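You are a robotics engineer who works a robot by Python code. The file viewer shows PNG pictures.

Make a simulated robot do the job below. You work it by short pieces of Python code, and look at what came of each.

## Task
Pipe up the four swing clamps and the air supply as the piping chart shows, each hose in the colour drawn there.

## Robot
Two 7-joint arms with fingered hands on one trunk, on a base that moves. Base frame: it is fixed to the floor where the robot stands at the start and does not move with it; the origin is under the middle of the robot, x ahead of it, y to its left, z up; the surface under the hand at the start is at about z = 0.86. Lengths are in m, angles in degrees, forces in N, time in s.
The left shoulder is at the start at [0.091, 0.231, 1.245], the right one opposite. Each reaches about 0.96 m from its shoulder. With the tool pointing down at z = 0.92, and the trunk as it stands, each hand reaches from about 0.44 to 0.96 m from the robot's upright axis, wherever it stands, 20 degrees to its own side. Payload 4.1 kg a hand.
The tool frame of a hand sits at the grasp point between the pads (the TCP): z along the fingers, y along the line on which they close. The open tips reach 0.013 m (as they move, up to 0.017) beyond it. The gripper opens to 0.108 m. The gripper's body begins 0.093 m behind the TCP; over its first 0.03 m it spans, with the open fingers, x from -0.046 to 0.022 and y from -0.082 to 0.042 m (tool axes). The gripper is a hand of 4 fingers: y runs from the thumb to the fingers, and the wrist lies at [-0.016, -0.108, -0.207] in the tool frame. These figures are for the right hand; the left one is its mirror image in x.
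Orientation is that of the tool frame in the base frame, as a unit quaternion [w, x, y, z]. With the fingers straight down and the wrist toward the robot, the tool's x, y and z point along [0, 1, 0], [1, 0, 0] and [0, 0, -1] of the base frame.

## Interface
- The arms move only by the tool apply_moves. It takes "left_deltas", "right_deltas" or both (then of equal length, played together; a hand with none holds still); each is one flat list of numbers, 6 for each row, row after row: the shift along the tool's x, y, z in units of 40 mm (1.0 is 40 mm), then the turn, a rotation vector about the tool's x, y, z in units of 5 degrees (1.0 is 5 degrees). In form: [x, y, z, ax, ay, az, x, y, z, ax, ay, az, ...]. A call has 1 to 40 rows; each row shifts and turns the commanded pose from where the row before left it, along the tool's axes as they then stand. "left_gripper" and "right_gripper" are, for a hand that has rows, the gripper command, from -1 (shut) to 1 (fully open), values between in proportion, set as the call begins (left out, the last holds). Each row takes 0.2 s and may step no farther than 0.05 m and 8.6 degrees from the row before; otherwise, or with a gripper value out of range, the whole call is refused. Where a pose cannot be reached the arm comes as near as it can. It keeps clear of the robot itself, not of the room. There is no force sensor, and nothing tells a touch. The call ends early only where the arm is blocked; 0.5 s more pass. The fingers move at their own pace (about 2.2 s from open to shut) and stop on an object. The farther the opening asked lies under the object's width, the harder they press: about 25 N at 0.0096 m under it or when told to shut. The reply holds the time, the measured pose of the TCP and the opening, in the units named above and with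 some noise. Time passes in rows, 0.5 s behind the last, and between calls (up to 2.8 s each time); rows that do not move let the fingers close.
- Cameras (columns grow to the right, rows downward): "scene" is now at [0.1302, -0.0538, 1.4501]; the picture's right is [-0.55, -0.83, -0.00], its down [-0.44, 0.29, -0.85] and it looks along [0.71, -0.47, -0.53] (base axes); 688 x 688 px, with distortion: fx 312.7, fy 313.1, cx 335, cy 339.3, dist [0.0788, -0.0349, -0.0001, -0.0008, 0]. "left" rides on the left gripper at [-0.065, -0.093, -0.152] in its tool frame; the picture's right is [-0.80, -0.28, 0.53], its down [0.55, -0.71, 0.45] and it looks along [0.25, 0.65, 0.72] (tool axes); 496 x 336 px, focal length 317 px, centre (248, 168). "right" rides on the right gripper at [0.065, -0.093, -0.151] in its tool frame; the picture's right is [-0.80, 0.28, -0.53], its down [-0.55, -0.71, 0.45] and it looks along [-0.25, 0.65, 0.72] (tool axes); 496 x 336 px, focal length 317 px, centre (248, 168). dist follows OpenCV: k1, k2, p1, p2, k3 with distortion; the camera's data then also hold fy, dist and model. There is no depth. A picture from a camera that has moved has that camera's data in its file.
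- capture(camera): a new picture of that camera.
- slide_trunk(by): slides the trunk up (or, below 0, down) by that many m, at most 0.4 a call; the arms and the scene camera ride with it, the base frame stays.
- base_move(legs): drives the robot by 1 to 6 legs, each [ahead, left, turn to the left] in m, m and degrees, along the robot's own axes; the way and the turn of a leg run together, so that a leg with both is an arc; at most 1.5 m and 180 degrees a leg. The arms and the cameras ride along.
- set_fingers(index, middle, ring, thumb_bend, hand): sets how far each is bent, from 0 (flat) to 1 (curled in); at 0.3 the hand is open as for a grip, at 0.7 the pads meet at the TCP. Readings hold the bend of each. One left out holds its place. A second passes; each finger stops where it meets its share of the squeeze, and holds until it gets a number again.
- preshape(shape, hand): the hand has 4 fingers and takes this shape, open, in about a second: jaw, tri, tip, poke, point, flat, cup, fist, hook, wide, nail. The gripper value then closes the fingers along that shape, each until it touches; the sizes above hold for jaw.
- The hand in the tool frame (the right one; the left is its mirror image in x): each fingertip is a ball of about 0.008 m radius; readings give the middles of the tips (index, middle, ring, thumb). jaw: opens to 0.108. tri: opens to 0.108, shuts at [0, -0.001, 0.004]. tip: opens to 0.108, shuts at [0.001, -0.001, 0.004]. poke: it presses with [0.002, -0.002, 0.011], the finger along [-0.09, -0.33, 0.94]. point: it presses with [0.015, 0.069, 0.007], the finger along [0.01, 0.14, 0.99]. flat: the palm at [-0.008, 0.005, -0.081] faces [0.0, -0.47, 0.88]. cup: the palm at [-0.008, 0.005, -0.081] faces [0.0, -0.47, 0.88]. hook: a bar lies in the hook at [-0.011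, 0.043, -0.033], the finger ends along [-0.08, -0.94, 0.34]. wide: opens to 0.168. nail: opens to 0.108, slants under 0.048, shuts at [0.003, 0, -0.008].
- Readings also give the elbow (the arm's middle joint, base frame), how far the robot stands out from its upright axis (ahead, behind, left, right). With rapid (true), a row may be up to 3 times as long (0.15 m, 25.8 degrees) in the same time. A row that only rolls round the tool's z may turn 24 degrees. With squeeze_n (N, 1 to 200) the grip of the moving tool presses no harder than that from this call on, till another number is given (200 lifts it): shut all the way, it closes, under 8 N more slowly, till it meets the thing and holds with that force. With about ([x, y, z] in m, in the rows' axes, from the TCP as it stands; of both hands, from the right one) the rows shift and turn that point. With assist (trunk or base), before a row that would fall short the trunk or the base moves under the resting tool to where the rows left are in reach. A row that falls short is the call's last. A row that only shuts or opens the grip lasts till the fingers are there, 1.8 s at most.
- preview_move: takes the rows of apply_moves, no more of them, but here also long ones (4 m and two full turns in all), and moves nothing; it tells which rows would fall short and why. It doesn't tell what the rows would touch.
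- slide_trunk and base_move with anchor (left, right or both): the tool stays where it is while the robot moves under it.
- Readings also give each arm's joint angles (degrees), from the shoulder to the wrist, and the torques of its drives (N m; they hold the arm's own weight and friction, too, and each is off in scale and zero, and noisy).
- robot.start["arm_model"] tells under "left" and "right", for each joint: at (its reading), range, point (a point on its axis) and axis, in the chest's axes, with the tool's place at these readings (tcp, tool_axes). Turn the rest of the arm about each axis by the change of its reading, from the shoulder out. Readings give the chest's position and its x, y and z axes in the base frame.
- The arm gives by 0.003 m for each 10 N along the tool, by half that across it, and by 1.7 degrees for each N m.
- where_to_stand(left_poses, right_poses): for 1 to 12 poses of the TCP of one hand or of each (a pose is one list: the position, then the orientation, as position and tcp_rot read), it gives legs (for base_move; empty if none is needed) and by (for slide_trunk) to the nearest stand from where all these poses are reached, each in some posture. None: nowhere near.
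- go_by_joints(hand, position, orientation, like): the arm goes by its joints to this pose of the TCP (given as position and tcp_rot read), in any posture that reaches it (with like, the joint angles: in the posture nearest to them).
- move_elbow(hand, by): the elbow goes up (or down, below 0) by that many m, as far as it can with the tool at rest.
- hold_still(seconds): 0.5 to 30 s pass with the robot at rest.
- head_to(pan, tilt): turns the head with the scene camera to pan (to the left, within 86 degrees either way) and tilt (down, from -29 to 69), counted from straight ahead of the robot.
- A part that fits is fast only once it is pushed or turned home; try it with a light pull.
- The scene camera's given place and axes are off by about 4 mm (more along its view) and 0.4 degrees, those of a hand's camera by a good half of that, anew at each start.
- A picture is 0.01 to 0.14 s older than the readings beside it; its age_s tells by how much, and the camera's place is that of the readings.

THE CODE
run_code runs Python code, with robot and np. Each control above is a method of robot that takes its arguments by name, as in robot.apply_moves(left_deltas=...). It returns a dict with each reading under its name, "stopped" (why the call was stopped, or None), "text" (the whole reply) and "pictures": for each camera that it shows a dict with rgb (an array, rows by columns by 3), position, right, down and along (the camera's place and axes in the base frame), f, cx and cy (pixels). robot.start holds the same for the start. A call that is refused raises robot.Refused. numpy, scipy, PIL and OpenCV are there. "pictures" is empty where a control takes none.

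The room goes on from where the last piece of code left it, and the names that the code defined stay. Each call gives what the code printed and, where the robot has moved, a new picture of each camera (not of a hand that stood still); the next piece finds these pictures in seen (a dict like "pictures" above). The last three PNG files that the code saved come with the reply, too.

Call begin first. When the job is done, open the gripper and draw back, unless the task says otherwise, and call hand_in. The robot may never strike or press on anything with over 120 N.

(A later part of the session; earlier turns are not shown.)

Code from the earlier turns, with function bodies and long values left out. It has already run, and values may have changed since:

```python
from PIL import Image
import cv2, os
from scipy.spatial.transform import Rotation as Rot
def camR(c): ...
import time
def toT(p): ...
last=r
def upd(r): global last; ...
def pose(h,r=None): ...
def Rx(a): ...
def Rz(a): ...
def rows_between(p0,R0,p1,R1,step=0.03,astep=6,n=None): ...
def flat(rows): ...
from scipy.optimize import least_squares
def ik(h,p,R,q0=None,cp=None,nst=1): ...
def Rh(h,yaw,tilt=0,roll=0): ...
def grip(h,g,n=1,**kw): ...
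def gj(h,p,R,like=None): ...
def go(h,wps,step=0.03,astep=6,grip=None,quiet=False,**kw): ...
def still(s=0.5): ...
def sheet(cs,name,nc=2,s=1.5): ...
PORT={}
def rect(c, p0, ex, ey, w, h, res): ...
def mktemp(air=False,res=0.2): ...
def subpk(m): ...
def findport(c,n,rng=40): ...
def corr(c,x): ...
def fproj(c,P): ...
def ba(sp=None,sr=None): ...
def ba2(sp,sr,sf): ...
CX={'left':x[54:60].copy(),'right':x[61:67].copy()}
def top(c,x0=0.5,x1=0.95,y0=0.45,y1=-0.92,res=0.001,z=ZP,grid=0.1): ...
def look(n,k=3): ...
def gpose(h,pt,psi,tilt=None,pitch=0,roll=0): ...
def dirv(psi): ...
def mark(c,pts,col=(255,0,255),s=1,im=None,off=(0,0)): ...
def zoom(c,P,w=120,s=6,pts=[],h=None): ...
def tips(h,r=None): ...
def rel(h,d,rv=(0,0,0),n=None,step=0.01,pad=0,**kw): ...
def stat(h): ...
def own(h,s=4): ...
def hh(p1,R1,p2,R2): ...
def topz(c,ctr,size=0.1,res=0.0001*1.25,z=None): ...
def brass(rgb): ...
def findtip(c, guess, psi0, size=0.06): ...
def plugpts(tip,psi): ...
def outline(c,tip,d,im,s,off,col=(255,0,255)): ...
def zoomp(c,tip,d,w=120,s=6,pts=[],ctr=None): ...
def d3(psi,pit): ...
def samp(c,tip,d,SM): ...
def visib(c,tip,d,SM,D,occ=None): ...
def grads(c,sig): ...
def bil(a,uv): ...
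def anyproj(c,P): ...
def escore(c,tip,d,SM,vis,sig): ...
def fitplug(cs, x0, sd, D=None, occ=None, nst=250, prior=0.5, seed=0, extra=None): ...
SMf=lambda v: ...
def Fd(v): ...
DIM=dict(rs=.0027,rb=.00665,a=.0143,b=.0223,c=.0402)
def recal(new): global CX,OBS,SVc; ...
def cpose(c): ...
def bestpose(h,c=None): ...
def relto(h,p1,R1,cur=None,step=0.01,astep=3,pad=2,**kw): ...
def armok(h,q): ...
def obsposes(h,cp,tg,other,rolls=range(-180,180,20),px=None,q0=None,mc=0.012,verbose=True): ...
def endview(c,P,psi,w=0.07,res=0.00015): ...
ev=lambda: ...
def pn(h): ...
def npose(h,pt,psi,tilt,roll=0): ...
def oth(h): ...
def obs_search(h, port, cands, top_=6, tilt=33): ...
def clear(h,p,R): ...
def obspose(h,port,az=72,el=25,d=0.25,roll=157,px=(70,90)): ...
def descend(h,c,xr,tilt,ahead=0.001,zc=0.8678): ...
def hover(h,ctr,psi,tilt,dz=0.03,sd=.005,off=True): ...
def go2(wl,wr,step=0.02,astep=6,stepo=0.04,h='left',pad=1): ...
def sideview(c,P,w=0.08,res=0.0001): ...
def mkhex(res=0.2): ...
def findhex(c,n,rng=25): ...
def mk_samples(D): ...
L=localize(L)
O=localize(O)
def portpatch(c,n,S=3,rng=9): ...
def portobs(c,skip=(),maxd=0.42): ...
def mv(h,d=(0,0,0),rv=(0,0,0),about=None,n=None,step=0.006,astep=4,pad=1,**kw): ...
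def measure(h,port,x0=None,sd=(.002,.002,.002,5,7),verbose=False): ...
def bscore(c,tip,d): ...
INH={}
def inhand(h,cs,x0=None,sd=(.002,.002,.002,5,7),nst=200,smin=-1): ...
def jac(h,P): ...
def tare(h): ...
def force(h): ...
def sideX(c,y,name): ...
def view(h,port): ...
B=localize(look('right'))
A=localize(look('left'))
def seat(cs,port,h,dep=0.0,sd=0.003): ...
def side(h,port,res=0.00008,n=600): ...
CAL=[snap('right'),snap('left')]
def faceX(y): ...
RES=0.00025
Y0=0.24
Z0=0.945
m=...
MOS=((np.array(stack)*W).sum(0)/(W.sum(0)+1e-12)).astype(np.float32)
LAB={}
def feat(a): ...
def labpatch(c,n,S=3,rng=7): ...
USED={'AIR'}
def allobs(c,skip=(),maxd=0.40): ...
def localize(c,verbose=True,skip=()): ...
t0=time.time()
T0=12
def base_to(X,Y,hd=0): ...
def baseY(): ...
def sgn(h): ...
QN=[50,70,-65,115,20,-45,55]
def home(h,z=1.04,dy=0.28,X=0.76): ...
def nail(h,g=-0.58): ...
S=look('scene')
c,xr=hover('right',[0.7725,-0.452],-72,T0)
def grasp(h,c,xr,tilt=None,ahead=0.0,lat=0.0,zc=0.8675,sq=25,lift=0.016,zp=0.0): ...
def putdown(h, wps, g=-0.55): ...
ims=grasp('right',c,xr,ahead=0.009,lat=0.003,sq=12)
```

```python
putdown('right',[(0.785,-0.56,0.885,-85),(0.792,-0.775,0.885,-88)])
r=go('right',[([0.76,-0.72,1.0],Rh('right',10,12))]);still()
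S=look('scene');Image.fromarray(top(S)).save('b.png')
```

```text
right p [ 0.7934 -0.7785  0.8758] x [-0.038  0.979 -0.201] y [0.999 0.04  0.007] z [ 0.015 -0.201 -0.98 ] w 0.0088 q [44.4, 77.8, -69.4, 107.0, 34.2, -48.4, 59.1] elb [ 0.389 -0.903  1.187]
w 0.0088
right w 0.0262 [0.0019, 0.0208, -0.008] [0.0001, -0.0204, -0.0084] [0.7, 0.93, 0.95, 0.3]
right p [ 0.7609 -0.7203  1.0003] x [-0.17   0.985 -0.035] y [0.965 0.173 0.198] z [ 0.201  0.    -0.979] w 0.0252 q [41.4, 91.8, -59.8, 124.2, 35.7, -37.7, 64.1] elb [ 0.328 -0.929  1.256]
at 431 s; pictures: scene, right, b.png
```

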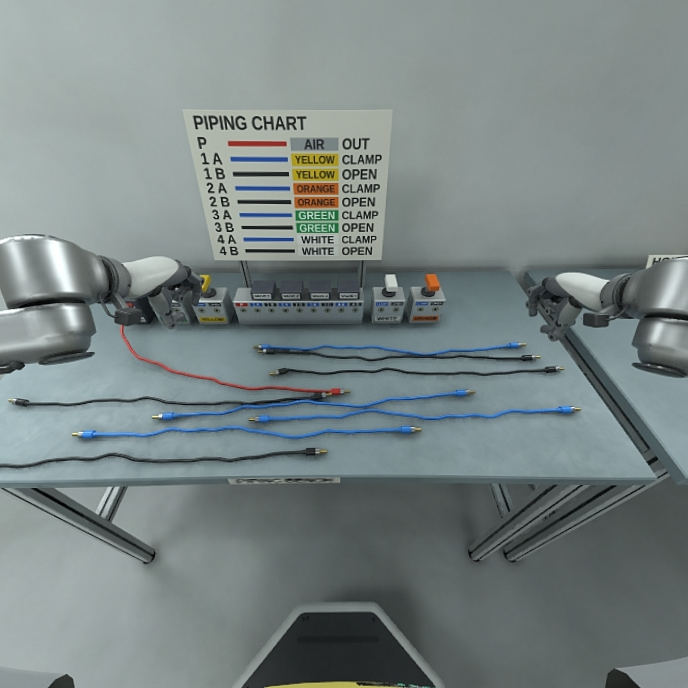

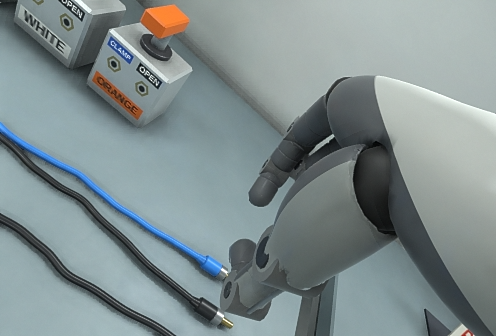

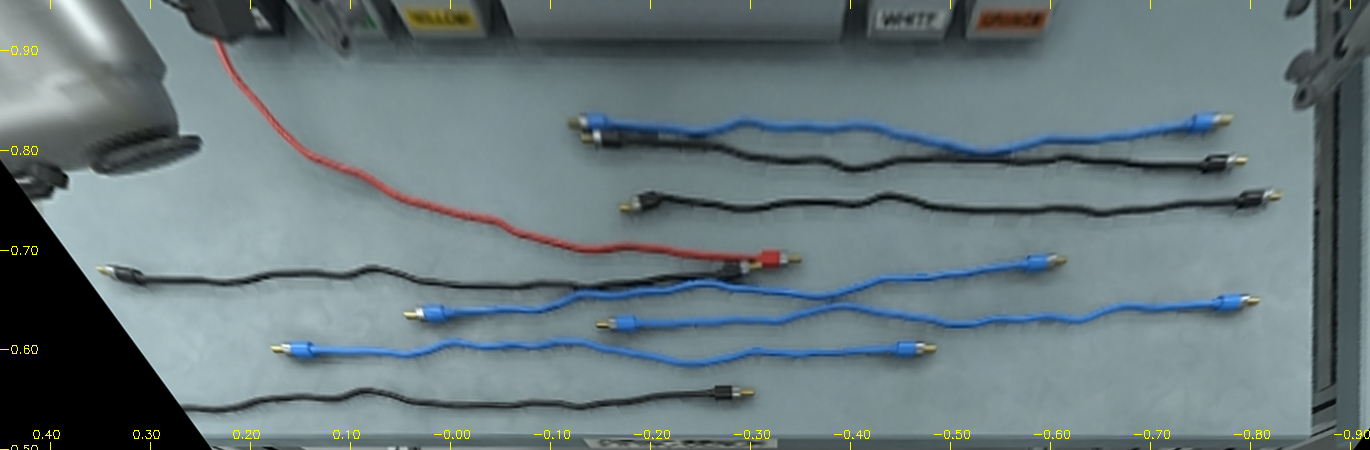

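```python
c,xr=hover('right',[0.828,-0.752],-80,T0)
ims=grasp('right',c,xr,ahead=0.002,sq=12);sheet(ims,'c.png',4,1)
```

```text
right p [ 0.8211 -0.7702  0.8908] x [-0.166  0.964 -0.207] y [0.985 0.171 0.01 ] z [ 0.045 -0.202 -0.978] w 0.0248 q [46.5, 76.1, -67.8, 103.6, 40.3, -44.9, 47.3] elb [ 0.401 -0.901  1.19 ]
[  0.8272  -0.7524   0.868  -83.6624   0.    ] [np.float64(0.4)]
refit [-0.6  0.4  0. ] [np.float64(0.42)]
F [  2.6   0.5 -12. ] [ 0.829  -0.7537  0.8726]
right w 0.0083 [0.0025, 0.0122, -0.0072] [0.0016, -0.0127, -0.0094] [0.72, 0.99, 1.0, 0.28]
[ 0.8294 -0.7575  0.8629] idx [ 0.841  -0.7512  0.8709] th [ 0.817  -0.755   0.8713] w 0.0076 [0.0031, 0.0122, -0.0089] [0.002, -0.012, -0.009] [13.2 12.8  6.7  0.5  0.  -0.2 -0.1]
[ 0.8284 -0.7589  0.8745] idx [ 0.8404 -0.7532  0.8803] th [ 0.8161 -0.757   0.8823] w 0.0071 [0.0031, 0.0125, -0.0066] [0.0015, -0.0121, -0.0083] [17.7 14.7  8.7 -0.2 -0.9  0.1 -0.2]
at 440 s; pictures: scene, right, a.png, c.png
```

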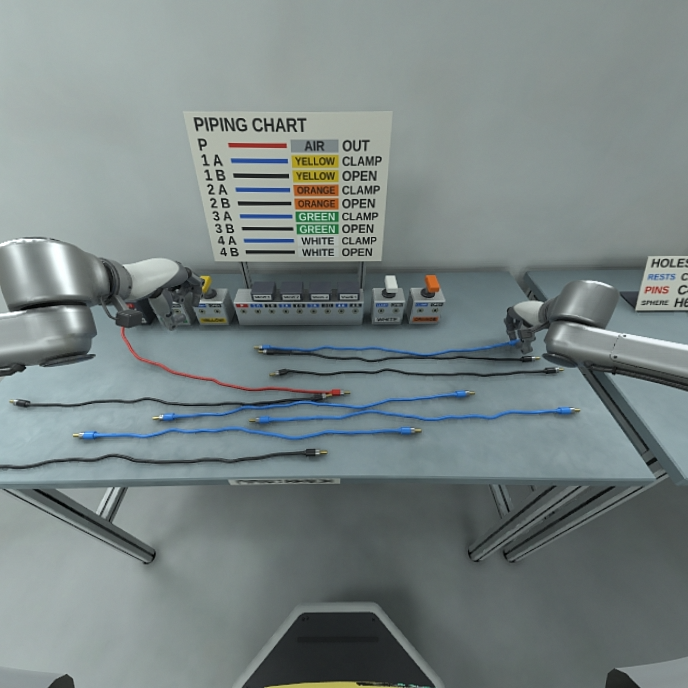

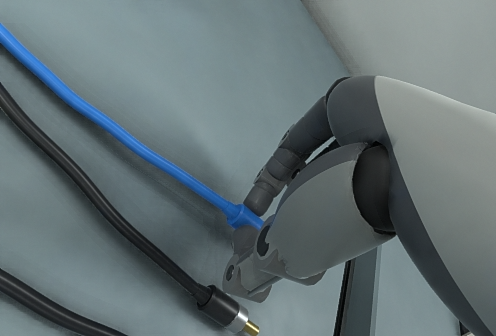

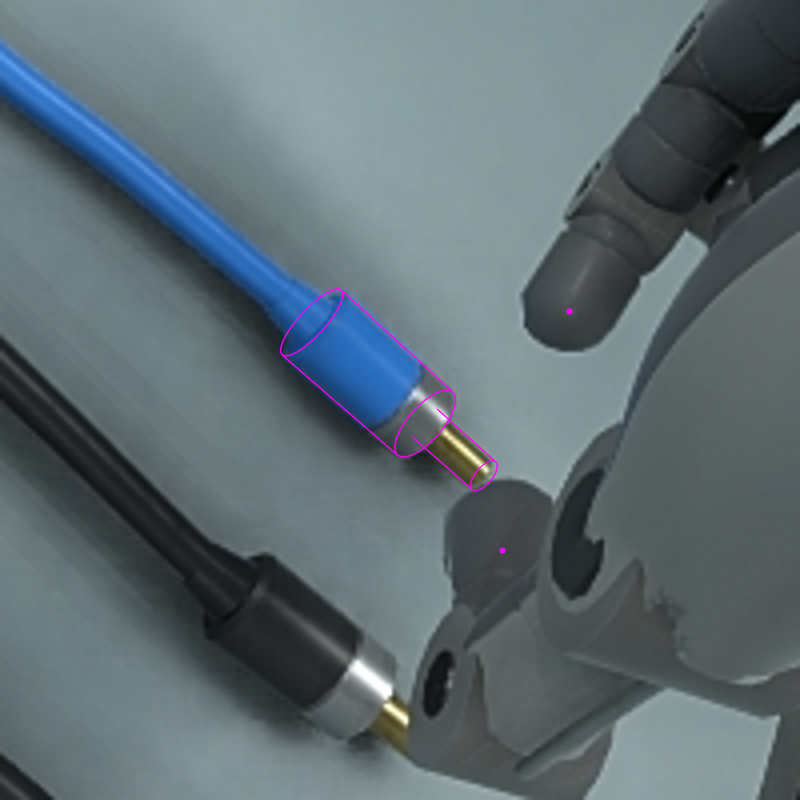

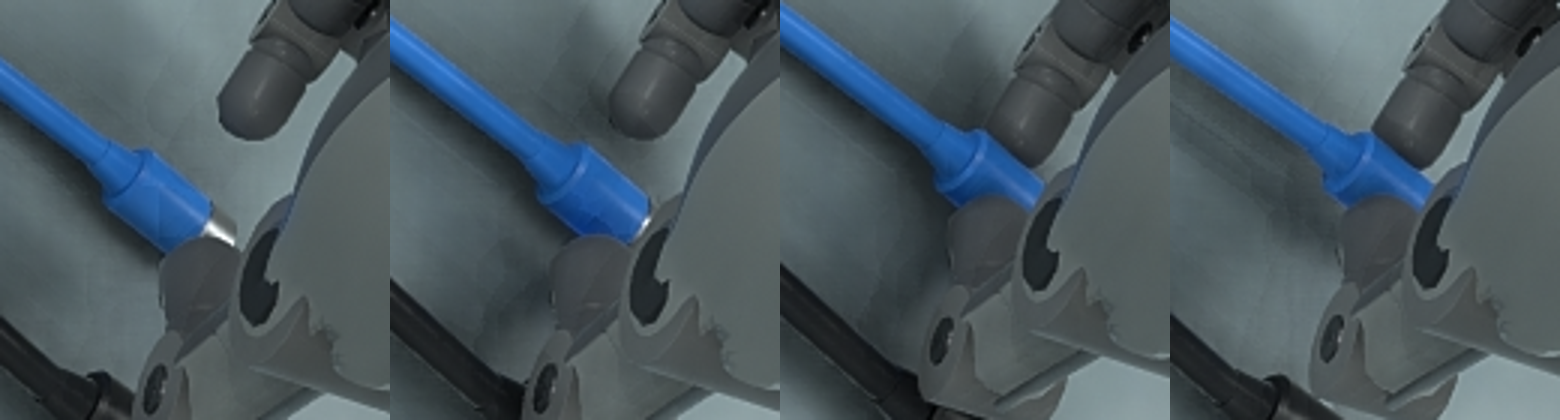

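```python
putdown('right',[(0.862,-0.828,0.882,-80)])
c,xr=hover('right',[0.788,-0.767],-88,T0)
```

```text
right p [ 0.8622 -0.8302  0.8749] x [-0.169  0.963 -0.209] y [0.985 0.173 0.003] z [ 0.039 -0.205 -0.978] w 0.0067 q [48.9, 72.4, -68.8, 88.2, 50.7, -37.7, 33.5] elb [ 0.425 -0.888  1.179]
w 0.0067
right w 0.0245 [0.0029, 0.0203, -0.0074] [-0.0004, -0.0202, -0.0089] [0.7, 0.93, 0.95, 0.3]
right p [ 0.7769 -0.7841  0.8879] x [-0.034  0.977 -0.211] y [ 0.999  0.035 -0.002] z [ 0.005 -0.211 -0.977] w 0.0245 q [40.6, 79.5, -64.4, 110.3, 34.8, -51.3, 57.6] elb [ 0.373 -0.915  1.19 ]
[  0.7858  -0.7661   0.868  -85.3941   0.    ] [np.float64(0.41)]
at 448 s; pictures: scene, right, a.png
```

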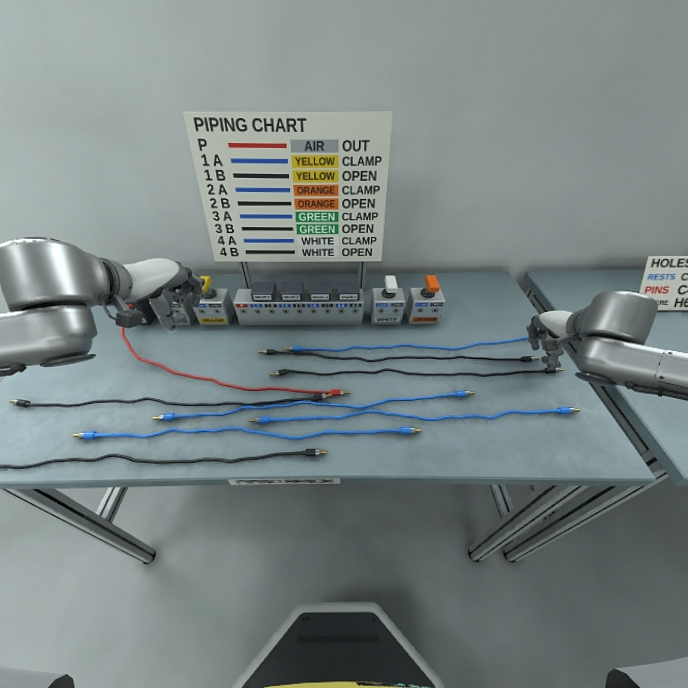

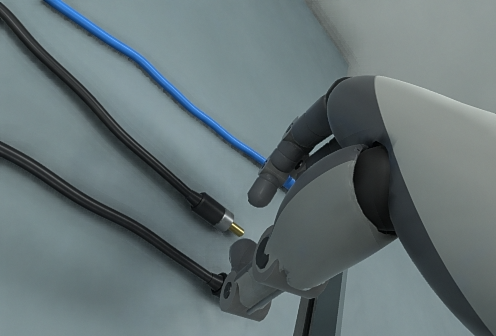

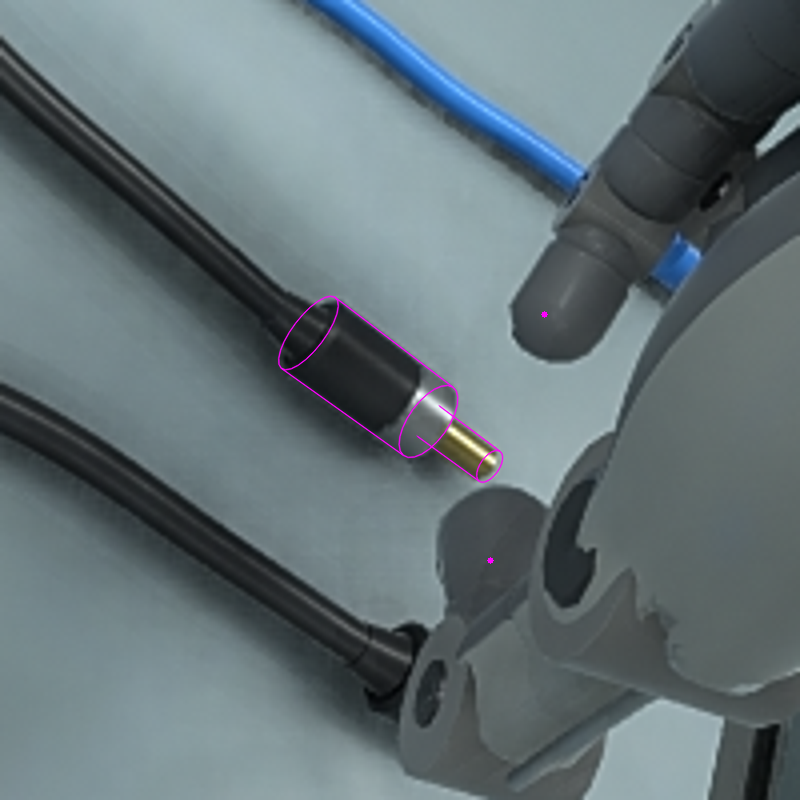

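```python
QO=[51,30,-58,75,-51,40,-65]
def stage(h,port,**kw):
    o=oth(h);kw=dict(dict(az=72,el=20,d=0.26),**kw);po,Ro=obspose(h,port,**kw)
    k=ik(o,po,Ro,q0=QO);print('obs',po,clear(o,po,Ro),k[:3],armok(o,k[1]))
    return po,Ro
def tostage(h,po,Ro,back=0.2,up=0.06):
    o=oth(h);ps=po+[-0.01,sgn(o)*back,up];p0,R0=pose(o)
    if Rot.from_matrix(R0.T@Ro).magnitude()<0.5: go(o,[(ps,Ro)],step=0.04)
    else: gj(o,ps,Ro,like=ik(o,ps,Ro,q0=QO)[1])
    if last[o+'_shape']!='fist': upd(robot.preshape(shape='fist',hand=o))
home('right');r=base_to(0.146,-0.13)
h='left';pt_='GO';po,Ro=stage(h,pt_);tostage(h,po,Ro,0.38,0.1)
still();S=look('scene');Image.fromarray(top(S)).save('b.png')
nail(h);c,xr=hover(h,[0.813,-0.162],88,T0)
```

```text
right p [ 0.7606 -0.6054  1.0397] x [-0.408  0.905 -0.117] y [0.875 0.425 0.233] z [ 0.26  -0.007 -0.966] w 0.0245 q [47.7, 82.7, -58.0, 131.3, 36.9, -46.9, 54.1] elb [ 0.382 -0.913  1.233]
base [ 0.1536 -0.1256] 0.5
obs [0.775  0.0287 0.9741] [0.023 0.049 0.131] (np.float64(0.0), array([ 48.,  25., -60.,  74., -53.,  38., -67.]), np.float64(48.0)) 0.081
right p [ 0.7649 -0.3518  1.0726] x [ 0.97  -0.088 -0.228] y [-0.185  0.345 -0.92 ] z [0.16  0.934 0.319] w 0.0245 q [33.9, 63.0, -39.8, 82.3, -35.0, 68.7, -77.7] elb [ 0.41  -0.68   1.105]
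left w 0.023 [-0.0025, 0.0183, -0.0079] [-0.0003, -0.0197, -0.0094] [0.7, 0.93, 0.95, 0.29]
left p [ 0.8026 -0.1442  0.89  ] x [0.031 0.978 0.207] y [ 0.999 -0.032  0.001] z [ 0.008  0.207 -0.978] w 0.023 q [68.0, 23.8, -81.1, 98.7, 31.6, -91.0, 85.3] elb [0.599 0.162 1.117]
[ 0.8132 -0.1628  0.868  85.1647  0.    ] [np.float64(0.36)]
at 463 s; pictures: scene, right, left, b.png, a.png
```

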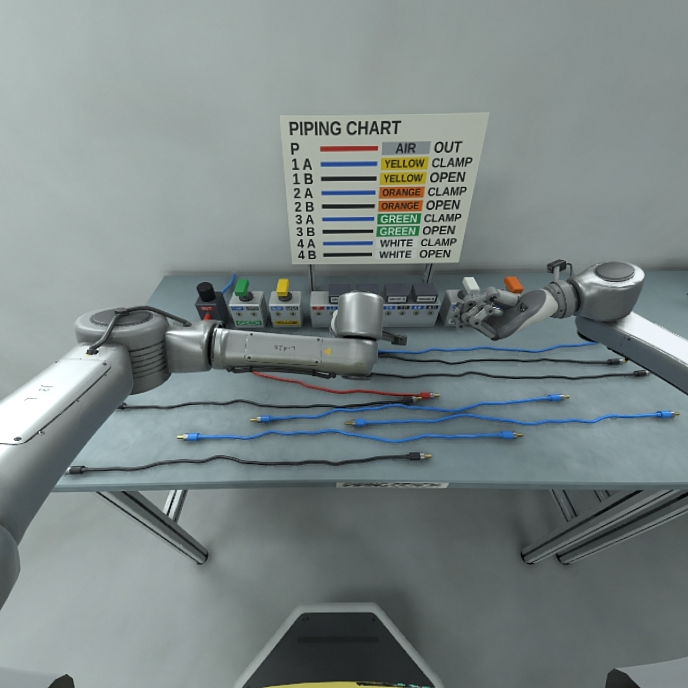

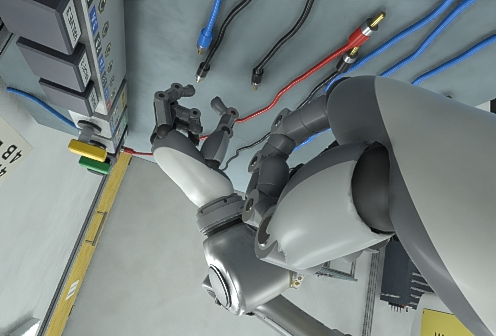

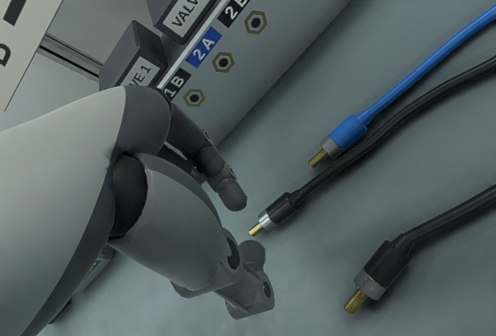

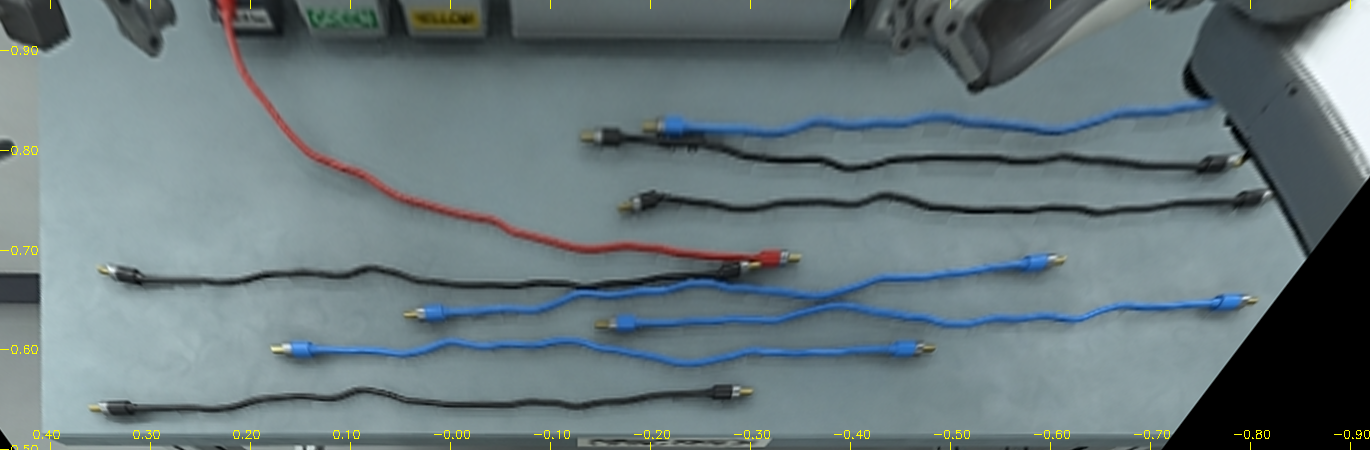

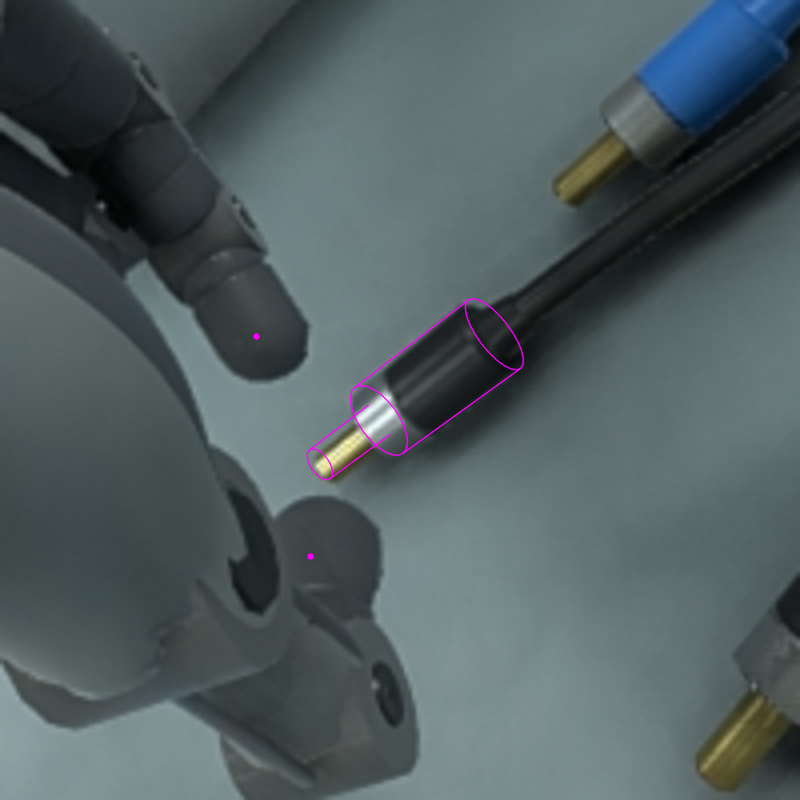

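```python
TI=24
def RR(h,roll): return Rx(-sgn(h)*roll)
def carry(h,port,po,Ro,roll=0,mids=None,tilt=None,high=0.0,dx=0.050):
    tilt=tilt or TI;P=PORT[port];a=sum(tips(h))/2;R=pose(h)[1];d=R[:,0]*sgn(h);psi=np.degrees(np.arctan2(d[1],d[0]))
    end=P+RR(h,roll)@np.array([-dx,0,-0.003])
    if mids is None: mids=[((a[0]+end[0])/2-0.01,(a[1]+end[1])/2,0.90+high,psi*0.6)]
    w=[npose(h,m_[:3],m_[3],(T0+tilt)/2) for m_ in mids]
    if high: w.append(npose(h,end+[-0.01,0,high],0,tilt,roll))
    w.append(npose(h,end,0,tilt,roll))
    for p,R in w:
        k=ik(h,p,R)
        if k[0]>1 or k[2]<5: print('reach?',k)
    o=[(po+[0,sgn(oth(h))*0.05,0.015],Ro),(po,Ro)]
    r=go2(w,o,h=h,step=0.025,pad=2) if h=='left' else go2(o,w,h=h,step=0.025,pad=2)
    if 'short' in r['text']: print(r['text'])
    stat(h)
def measure(h,port,x0=None,sd=(.002,.002,.002,5,7),verbose=False,smin=-1):
    A=localize(look(h,2),verbose);B=localize(look(oth(h),2),verbose)
    x,tip,d=inhand(h,[A,B],x0,sd,smin=smin);print('t',last['t'],'w',last[h+'_grip_width'],'ERR',((tip-PORT[port])*1000).round(1),'lm',[len(c.get('obs',[])) for c in(A,B)])
    im=np.hstack([zoomp(B,tip,d,80,5,[PORT[port]],ctr=tip+d*.002),zoomp(A,tip,d,80,5,ctr=tip-d*.03)])
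    return x,tip,d,im,A,B
def inhand(h,cs,x0=None,sd=(.002,.002,.002,5,7),nst=200,smin=-1):
    a,b=tips(h);mid=(a+b)/2;p,R=cpose(cs[0])
    if x0 is None:
        if h in INH: ctr=p+R@INH[h][0];d=R@INH[h][1];sd=np.array(sd)*0.6
        else: ctr=mid+R[:,2]*.002;d=R[:,0]*sgn(h)*np.cos(np.radians(T0))+R[:,2]*np.sin(np.radians(T0))
        x0=np.r_[ctr,np.degrees(np.arctan2(d[1],d[0])),np.degrees(np.arcsin(d[2]))]
    SM=mk_samples(DIM)
    def occ(P,c): return (SM[:,0]<0.033) if c['name']==h else ((SM[:,0]>0.0205)|(SM[:,0]<smin))
    def extra(x,tip,d):
        e=mid-tip;e=e-d*(e@d);return 0.5*((e@R[:,1])/.0015)**2+0.5*(np.linalg.norm(e)/.004)**2-20*sum(bscore(c,tip,d) for c in cs[1:])
    x,tip,d,q=fitplug(cs,x0,sd,occ=occ,nst=nst,extra=extra,prior=.5)
    e=mid-tip;s=-(e@d);e=e+d*s
    INH[h]=(R.T@(x[:3]-p),R.T@d)
    print('psi %.1f pit %.1f'%(x[3],x[4]),np.array(q),'br %.2f'%bscore(cs[1],tip,d),'s %.4f'%s,'off',(e*1000).round(1),'inh',(INH[h][0]*1000).round(1),INH[h][1].round(3))
    return x,tip,d
ims=grasp(h,c,xr,ahead=0.0);sheet(ims,'c.png',4,1)
carry(h,pt_,po,Ro,mids=[(0.83,-0.02,0.9,65)])
M=measure(h,pt_,verbose=True);Image.fromarray(M[3]).resize((1400,700)).save('a.png')
```

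```text
refit [0.9 0.5 0. ] [np.float64(0.32)]
F [-1.4 -0.7 -3.7] [ 0.8154 -0.1601  0.8698]
left w 0.0112 [-0.0019, 0.0139, -0.0079] [-0.0017, -0.012, -0.0091] [0.72, 0.97, 0.99, 0.3]
[ 0.8157 -0.1583  0.8617] idx [ 0.8265 -0.1649  0.8699] th [ 0.8052 -0.1614  0.8714] w 0.0109 [-0.0037, 0.0114, -0.0092] [-0.0019, -0.0101, -0.0103] [20.3  2.2  7.8  2.8 -1.3  0.4  0.2]
[ 0.816  -0.1575  0.8758] idx [ 0.8283 -0.1632  0.8826] th [ 0.8046 -0.1602  0.8843] w 0.009 [-0.0031, 0.0128, -0.0076] [-0.0019, -0.0111, -0.0091] [22.3  3.5  8.8  2.2 -1.8  0.2  0.1]
[0.8711 0.0828 0.9008] idx [0.8661 0.0709 0.9069] th [0.8656 0.0938 0.9084] w 0.007 [-0.0021, 0.0118, -0.0077] [-0.0019, -0.0111, -0.0091] [22.3  7.   9.1 -0.9 -0.9  1.1  0.2]
left [('1B', 0.93, 0.0), ('L1B', 0.97, 0.1)] [ 0.6  0.1  0.2 -0.   1.2 -0.3]
right [('GC', 0.84, 0.1), ('GO', 0.77, 0.3), ('YC', 0.94, 0.0), ('LGO', 0.86, 0.6), ('NGl', 0.88, 0.3), ('NGr', 0.91, 0.6)] [ 1.2 -1.  -1.4  0.5 -0.2 -1.7]
psi -1.7 pit 17.8 [0.42 0.37] br 1.00 s 0.0332 off [-1.   0.4  3.1] inh [-3.2  1.3 -5. ] [0.994 0.035 0.104]
t 473.8 w 0.007 ERR [-20.4  -2.3   3.8] lm [2, 6]
at 474 s; pictures: scene, right, left, c.png, a.png
```

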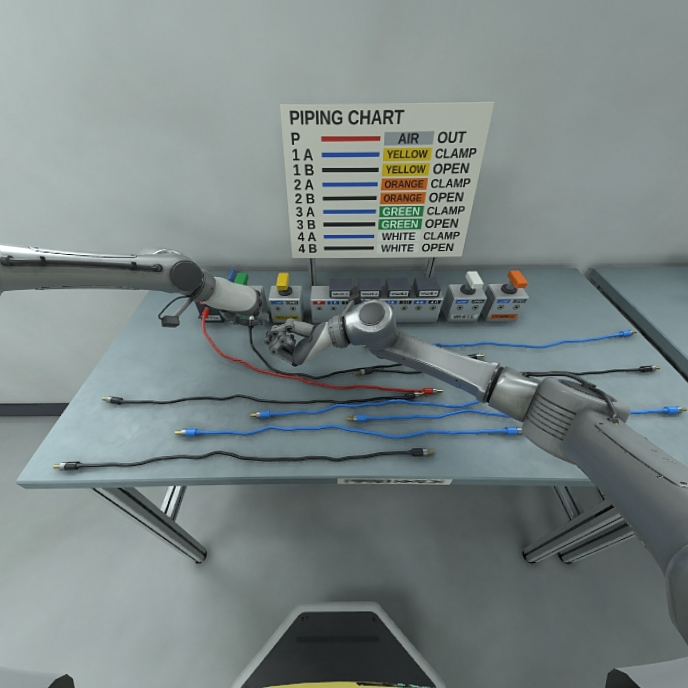

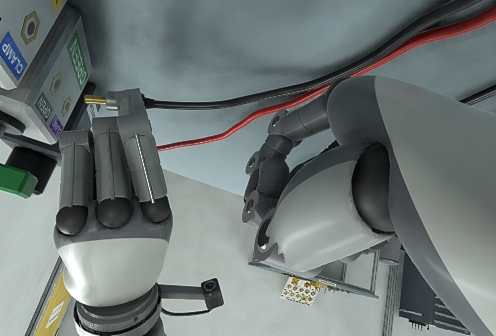

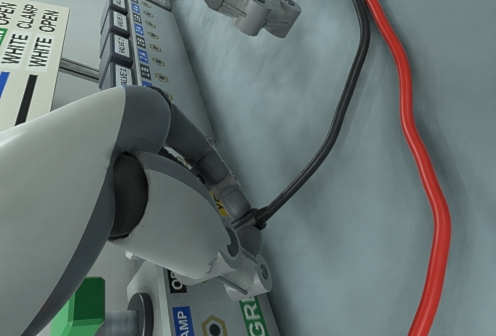

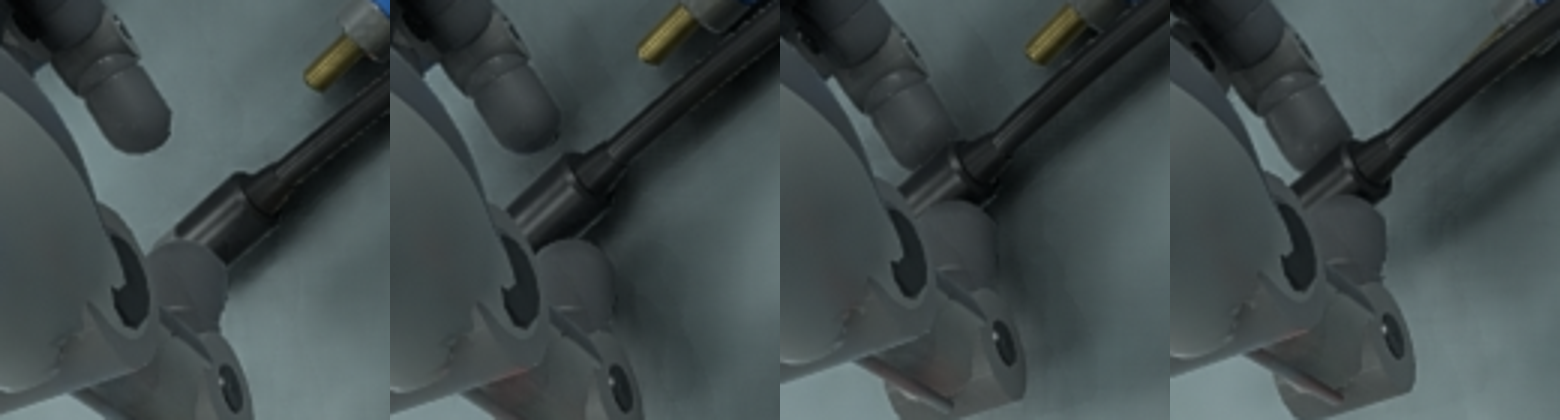

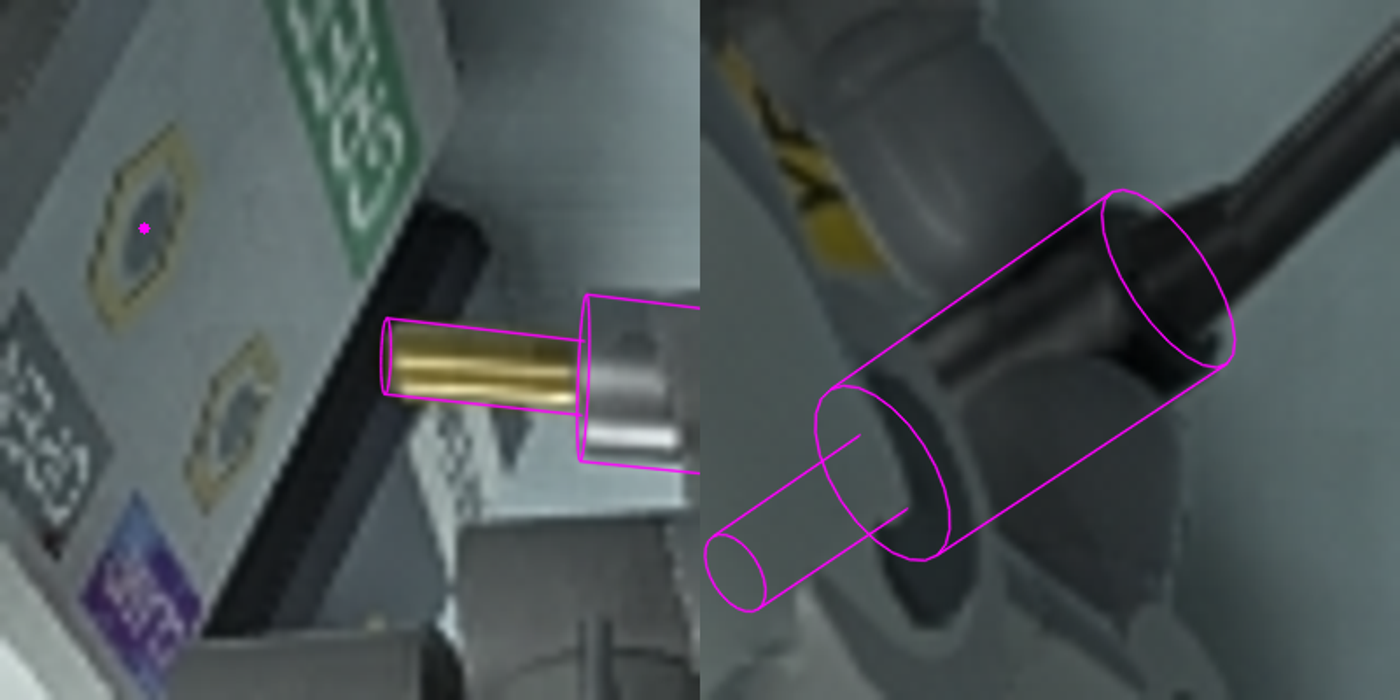

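```python
def axes(h,roll):
    Rr=RR(h,roll);return Rr@np.array([0,0,1.]),Rr@np.array([0,1.,0])
def angs(h,d,roll):
    u,a=axes(h,roll);return np.degrees(np.arcsin(d@u)),np.degrees(np.arcsin(d@a))
def handtilt(h,roll):
    u,a=axes(h,roll);return np.degrees(np.arcsin((pose(h)[1][:,0]*sgn(h))@u))
def align(h,port,M,roll=0,tmin=20.5,pmin=12,gap=0.005):
    x,tip,d=M[:3];u,a=axes(h,roll);P=PORT[port];pit,yaw=angs(h,d,roll);t=handtilt(h,roll)
    dp=min(t-tmin,pit-pmin);dp=max(dp,min(0,t-tmin));rv=a*dp-u*np.clip(yaw,-6,6)*0.7
    dn=Rot.from_rotvec(np.radians(rv)).apply(d)
    mv(h,P-u*0.0004-dn*gap-tip,rv,about=tip,pad=2);tare(h)
    return measure(h,port)
def enter(h,port,M,roll=0,depth=0.0035):
    x,tip,d=M[:3];u,a=axes(h,roll);P=PORT[port]-u*0.0004
    e=P-tip;s=e@d;e=e-d*s;print('lateral',(e*1000).round(1),'s',round(s*1000,1))
    p,R=pose(h);p1=p+e+d*min(s-0.002,0.002);p2=p+e+d*(s+depth)
    rows=rows_between(p,R,p1,R,0.003)+[np.zeros(6)]+rows_between(p1,R,p2,R,0.002)+[np.zeros(6)]
    upd(robot.apply_moves(**{h+'_deltas':flat(rows)}));F=force(h);print('enter F',F,'moved',((pose(h)[0]-p)*1000).round(1))
    return F
def view2(h,port):
    B=look(oth(h),2)
    if 'dxO' in VW: B=corr(B,VW['dxO'])
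    return np.hstack([rect(B,PORT[port]+[-.012,0,.002],[1,0,0],[0,0,-1],400,400,0.000125),zoom(look(h,1),sum(tips(h))/2,80,5)])
VW={}
M=align(h,pt_,M);ims=[M[3]]
x,tip,d=M[:3];e=PORT[pt_]-tip;e=e-d*(e@d)
if np.linalg.norm(e)<0.003 and bscore(M[5],tip,d)>0.8:
    F=enter(h,pt_,M);ims.append(view2(h,pt_))
sheet(ims,'a.png',1,1.3)
```

```text
psi 0.4 pit 18.2 [0.36 0.36] br 1.00 s 0.0319 off [-1.5  0.2  4.4] inh [-3.   1.5 -4.6] [0.999 0.017 0.038]
t 475.1 w 0.007 ERR [-4.8  0.1  0.1] lm [5, 3]
lateral [ 0.6 -0.1 -1.9] s 4.4
enter F [ 1.9 -0.6  1.4] moved [8.6 0.6 0. ]
at 479 s; pictures: scene, left, a.png
```

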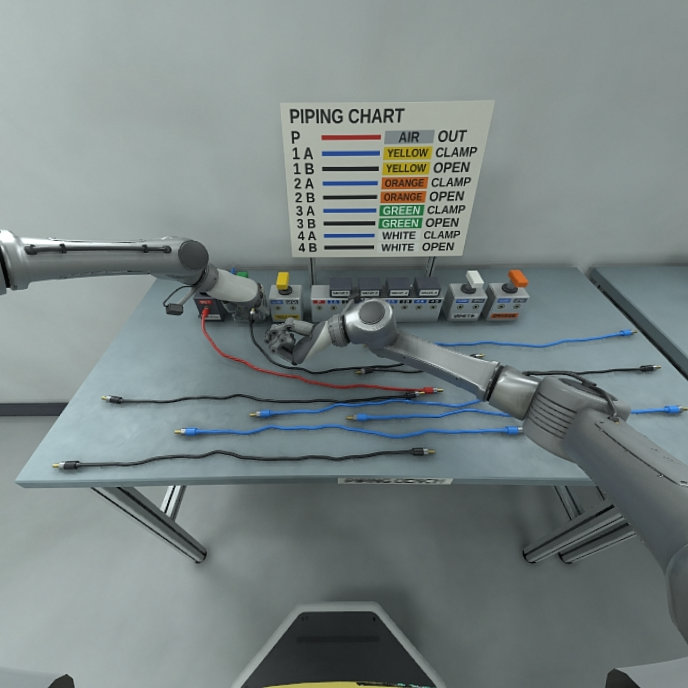

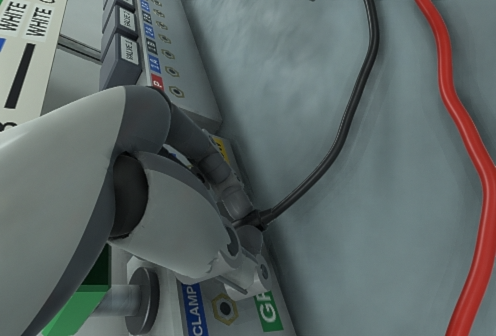

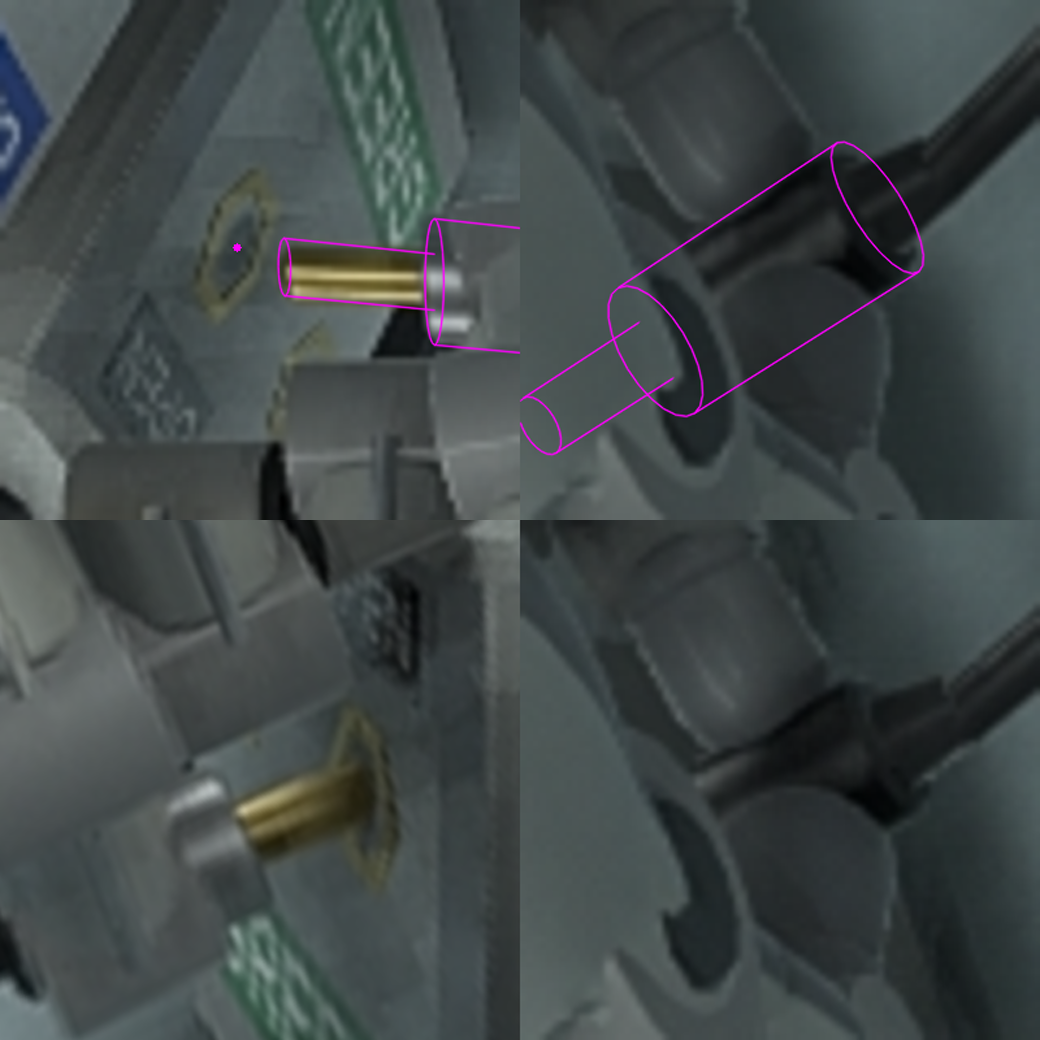

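```python
ims=[view2(h,pt_)]
mv(h,[-0.0005,0,-0.0025],pad=1);print(force(h));ims.append(view2(h,pt_))
mv(h,[0.002,0,0.0005],pad=1);print(force(h));ims.append(view2(h,pt_));stat(h)
sheet(ims,'a.png',1,1.1)
```

```text
[ 0.9 -0.   0.6]
[ 2.6 -0.5  1. ]
[0.8951 0.0849 0.8973] idx [0.8888 0.0729 0.9042] th [0.8903 0.0954 0.9044] w 0.0048 [-0.0037, 0.0118, -0.0088] [-0.0017, -0.0106, -0.0082] [24.1  7.7  9.6 -1.7 -1.2  1.8  0.1]
at 481 s; pictures: scene, a.png
```

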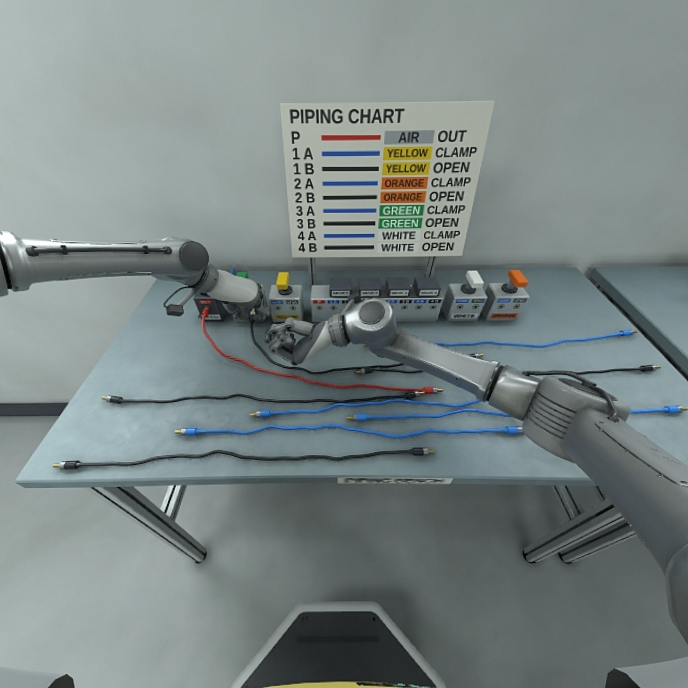

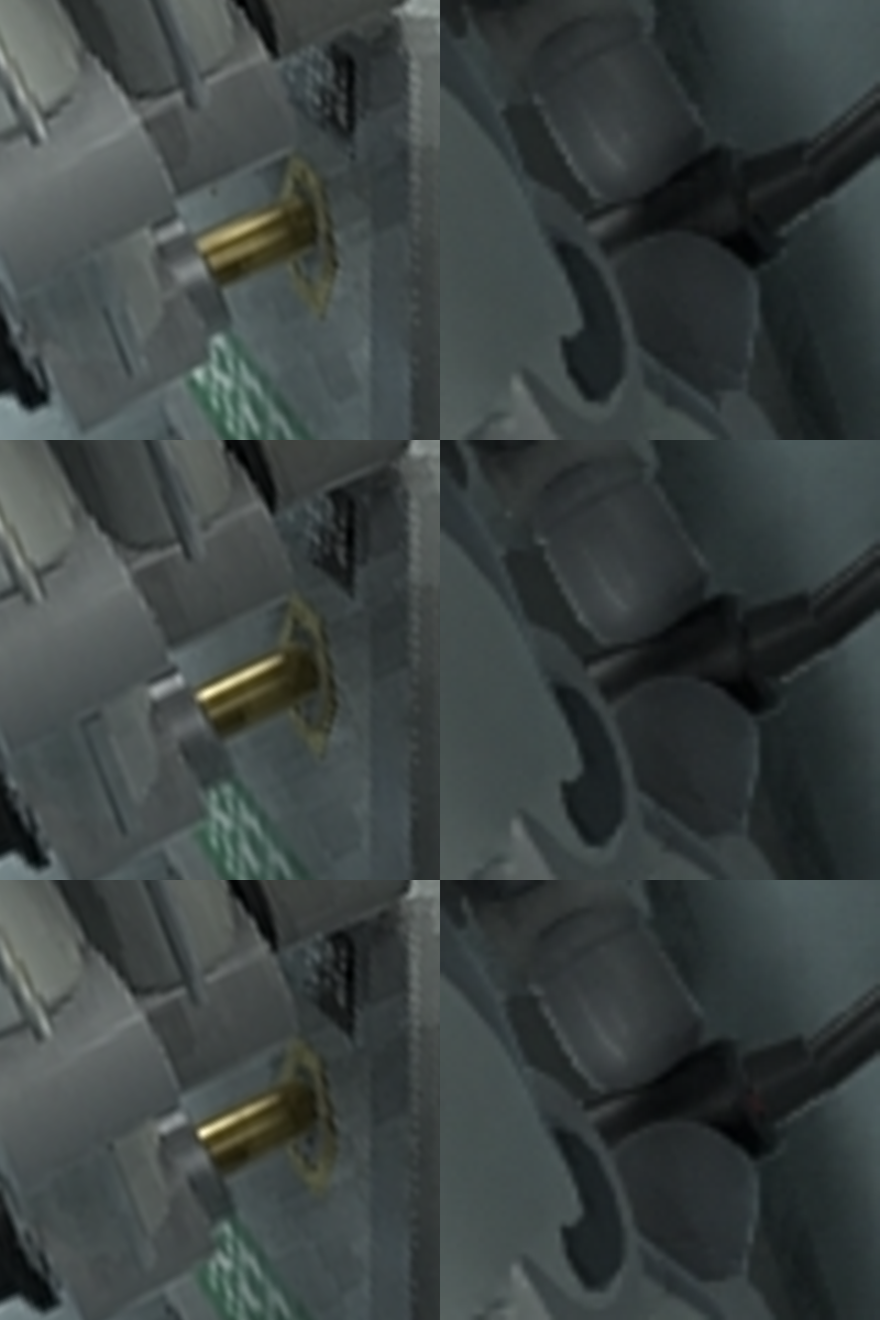

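```python
ims=[]
mv(h,[0.0005,-0.001,0.005],[0,-1,0],pad=0);print(force(h));ims.append(view2(h,pt_));stat(h)
mv(h,[0.0005,0,0.005],[0,-1,0],pad=0);print(force(h));ims.append(view2(h,pt_));stat(h)
mv(h,[0.001,0,0.003],[0,-2,0],pad=0);print(force(h));ims.append(view2(h,pt_));stat(h)
sheet(ims,'a.png',1,1.1)
```

```text
[ 6.2 -2.2  5.7]
[0.8945 0.085  0.8969] idx [0.8879 0.0738 0.9024] th [0.8897 0.0955 0.9039] w 0.0053 [-0.0044, 0.011, -0.0076] [-0.0017, -0.0106, -0.0082] [29.8  7.  13.  -2.6 -1.5  2.9 -0.1]
[ 7.5 -1.4  3.7]
[0.8951 0.0841 0.9048] idx [0.8892 0.0722 0.91  ] th [0.8898 0.0943 0.9124] w 0.0059 [-0.0037, 0.0117, -0.0073] [-0.0018, -0.0104, -0.0088] [28.3  7.7 12.3 -3.2 -1.7  2.9 -0.1]
[-0.6  0.   1.3]
[0.9    0.0839 0.9101] idx [0.8945 0.0771 0.9149] th [0.8935 0.0888 0.9172] w 0.0 [-0.0031, 0.0067, -0.0067] [-0.0028, -0.0051, -0.0091] [23.6  7.6  8.9 -0.8 -0.9  1.2  0.2]
at 484 s; pictures: scene, left, a.png
```

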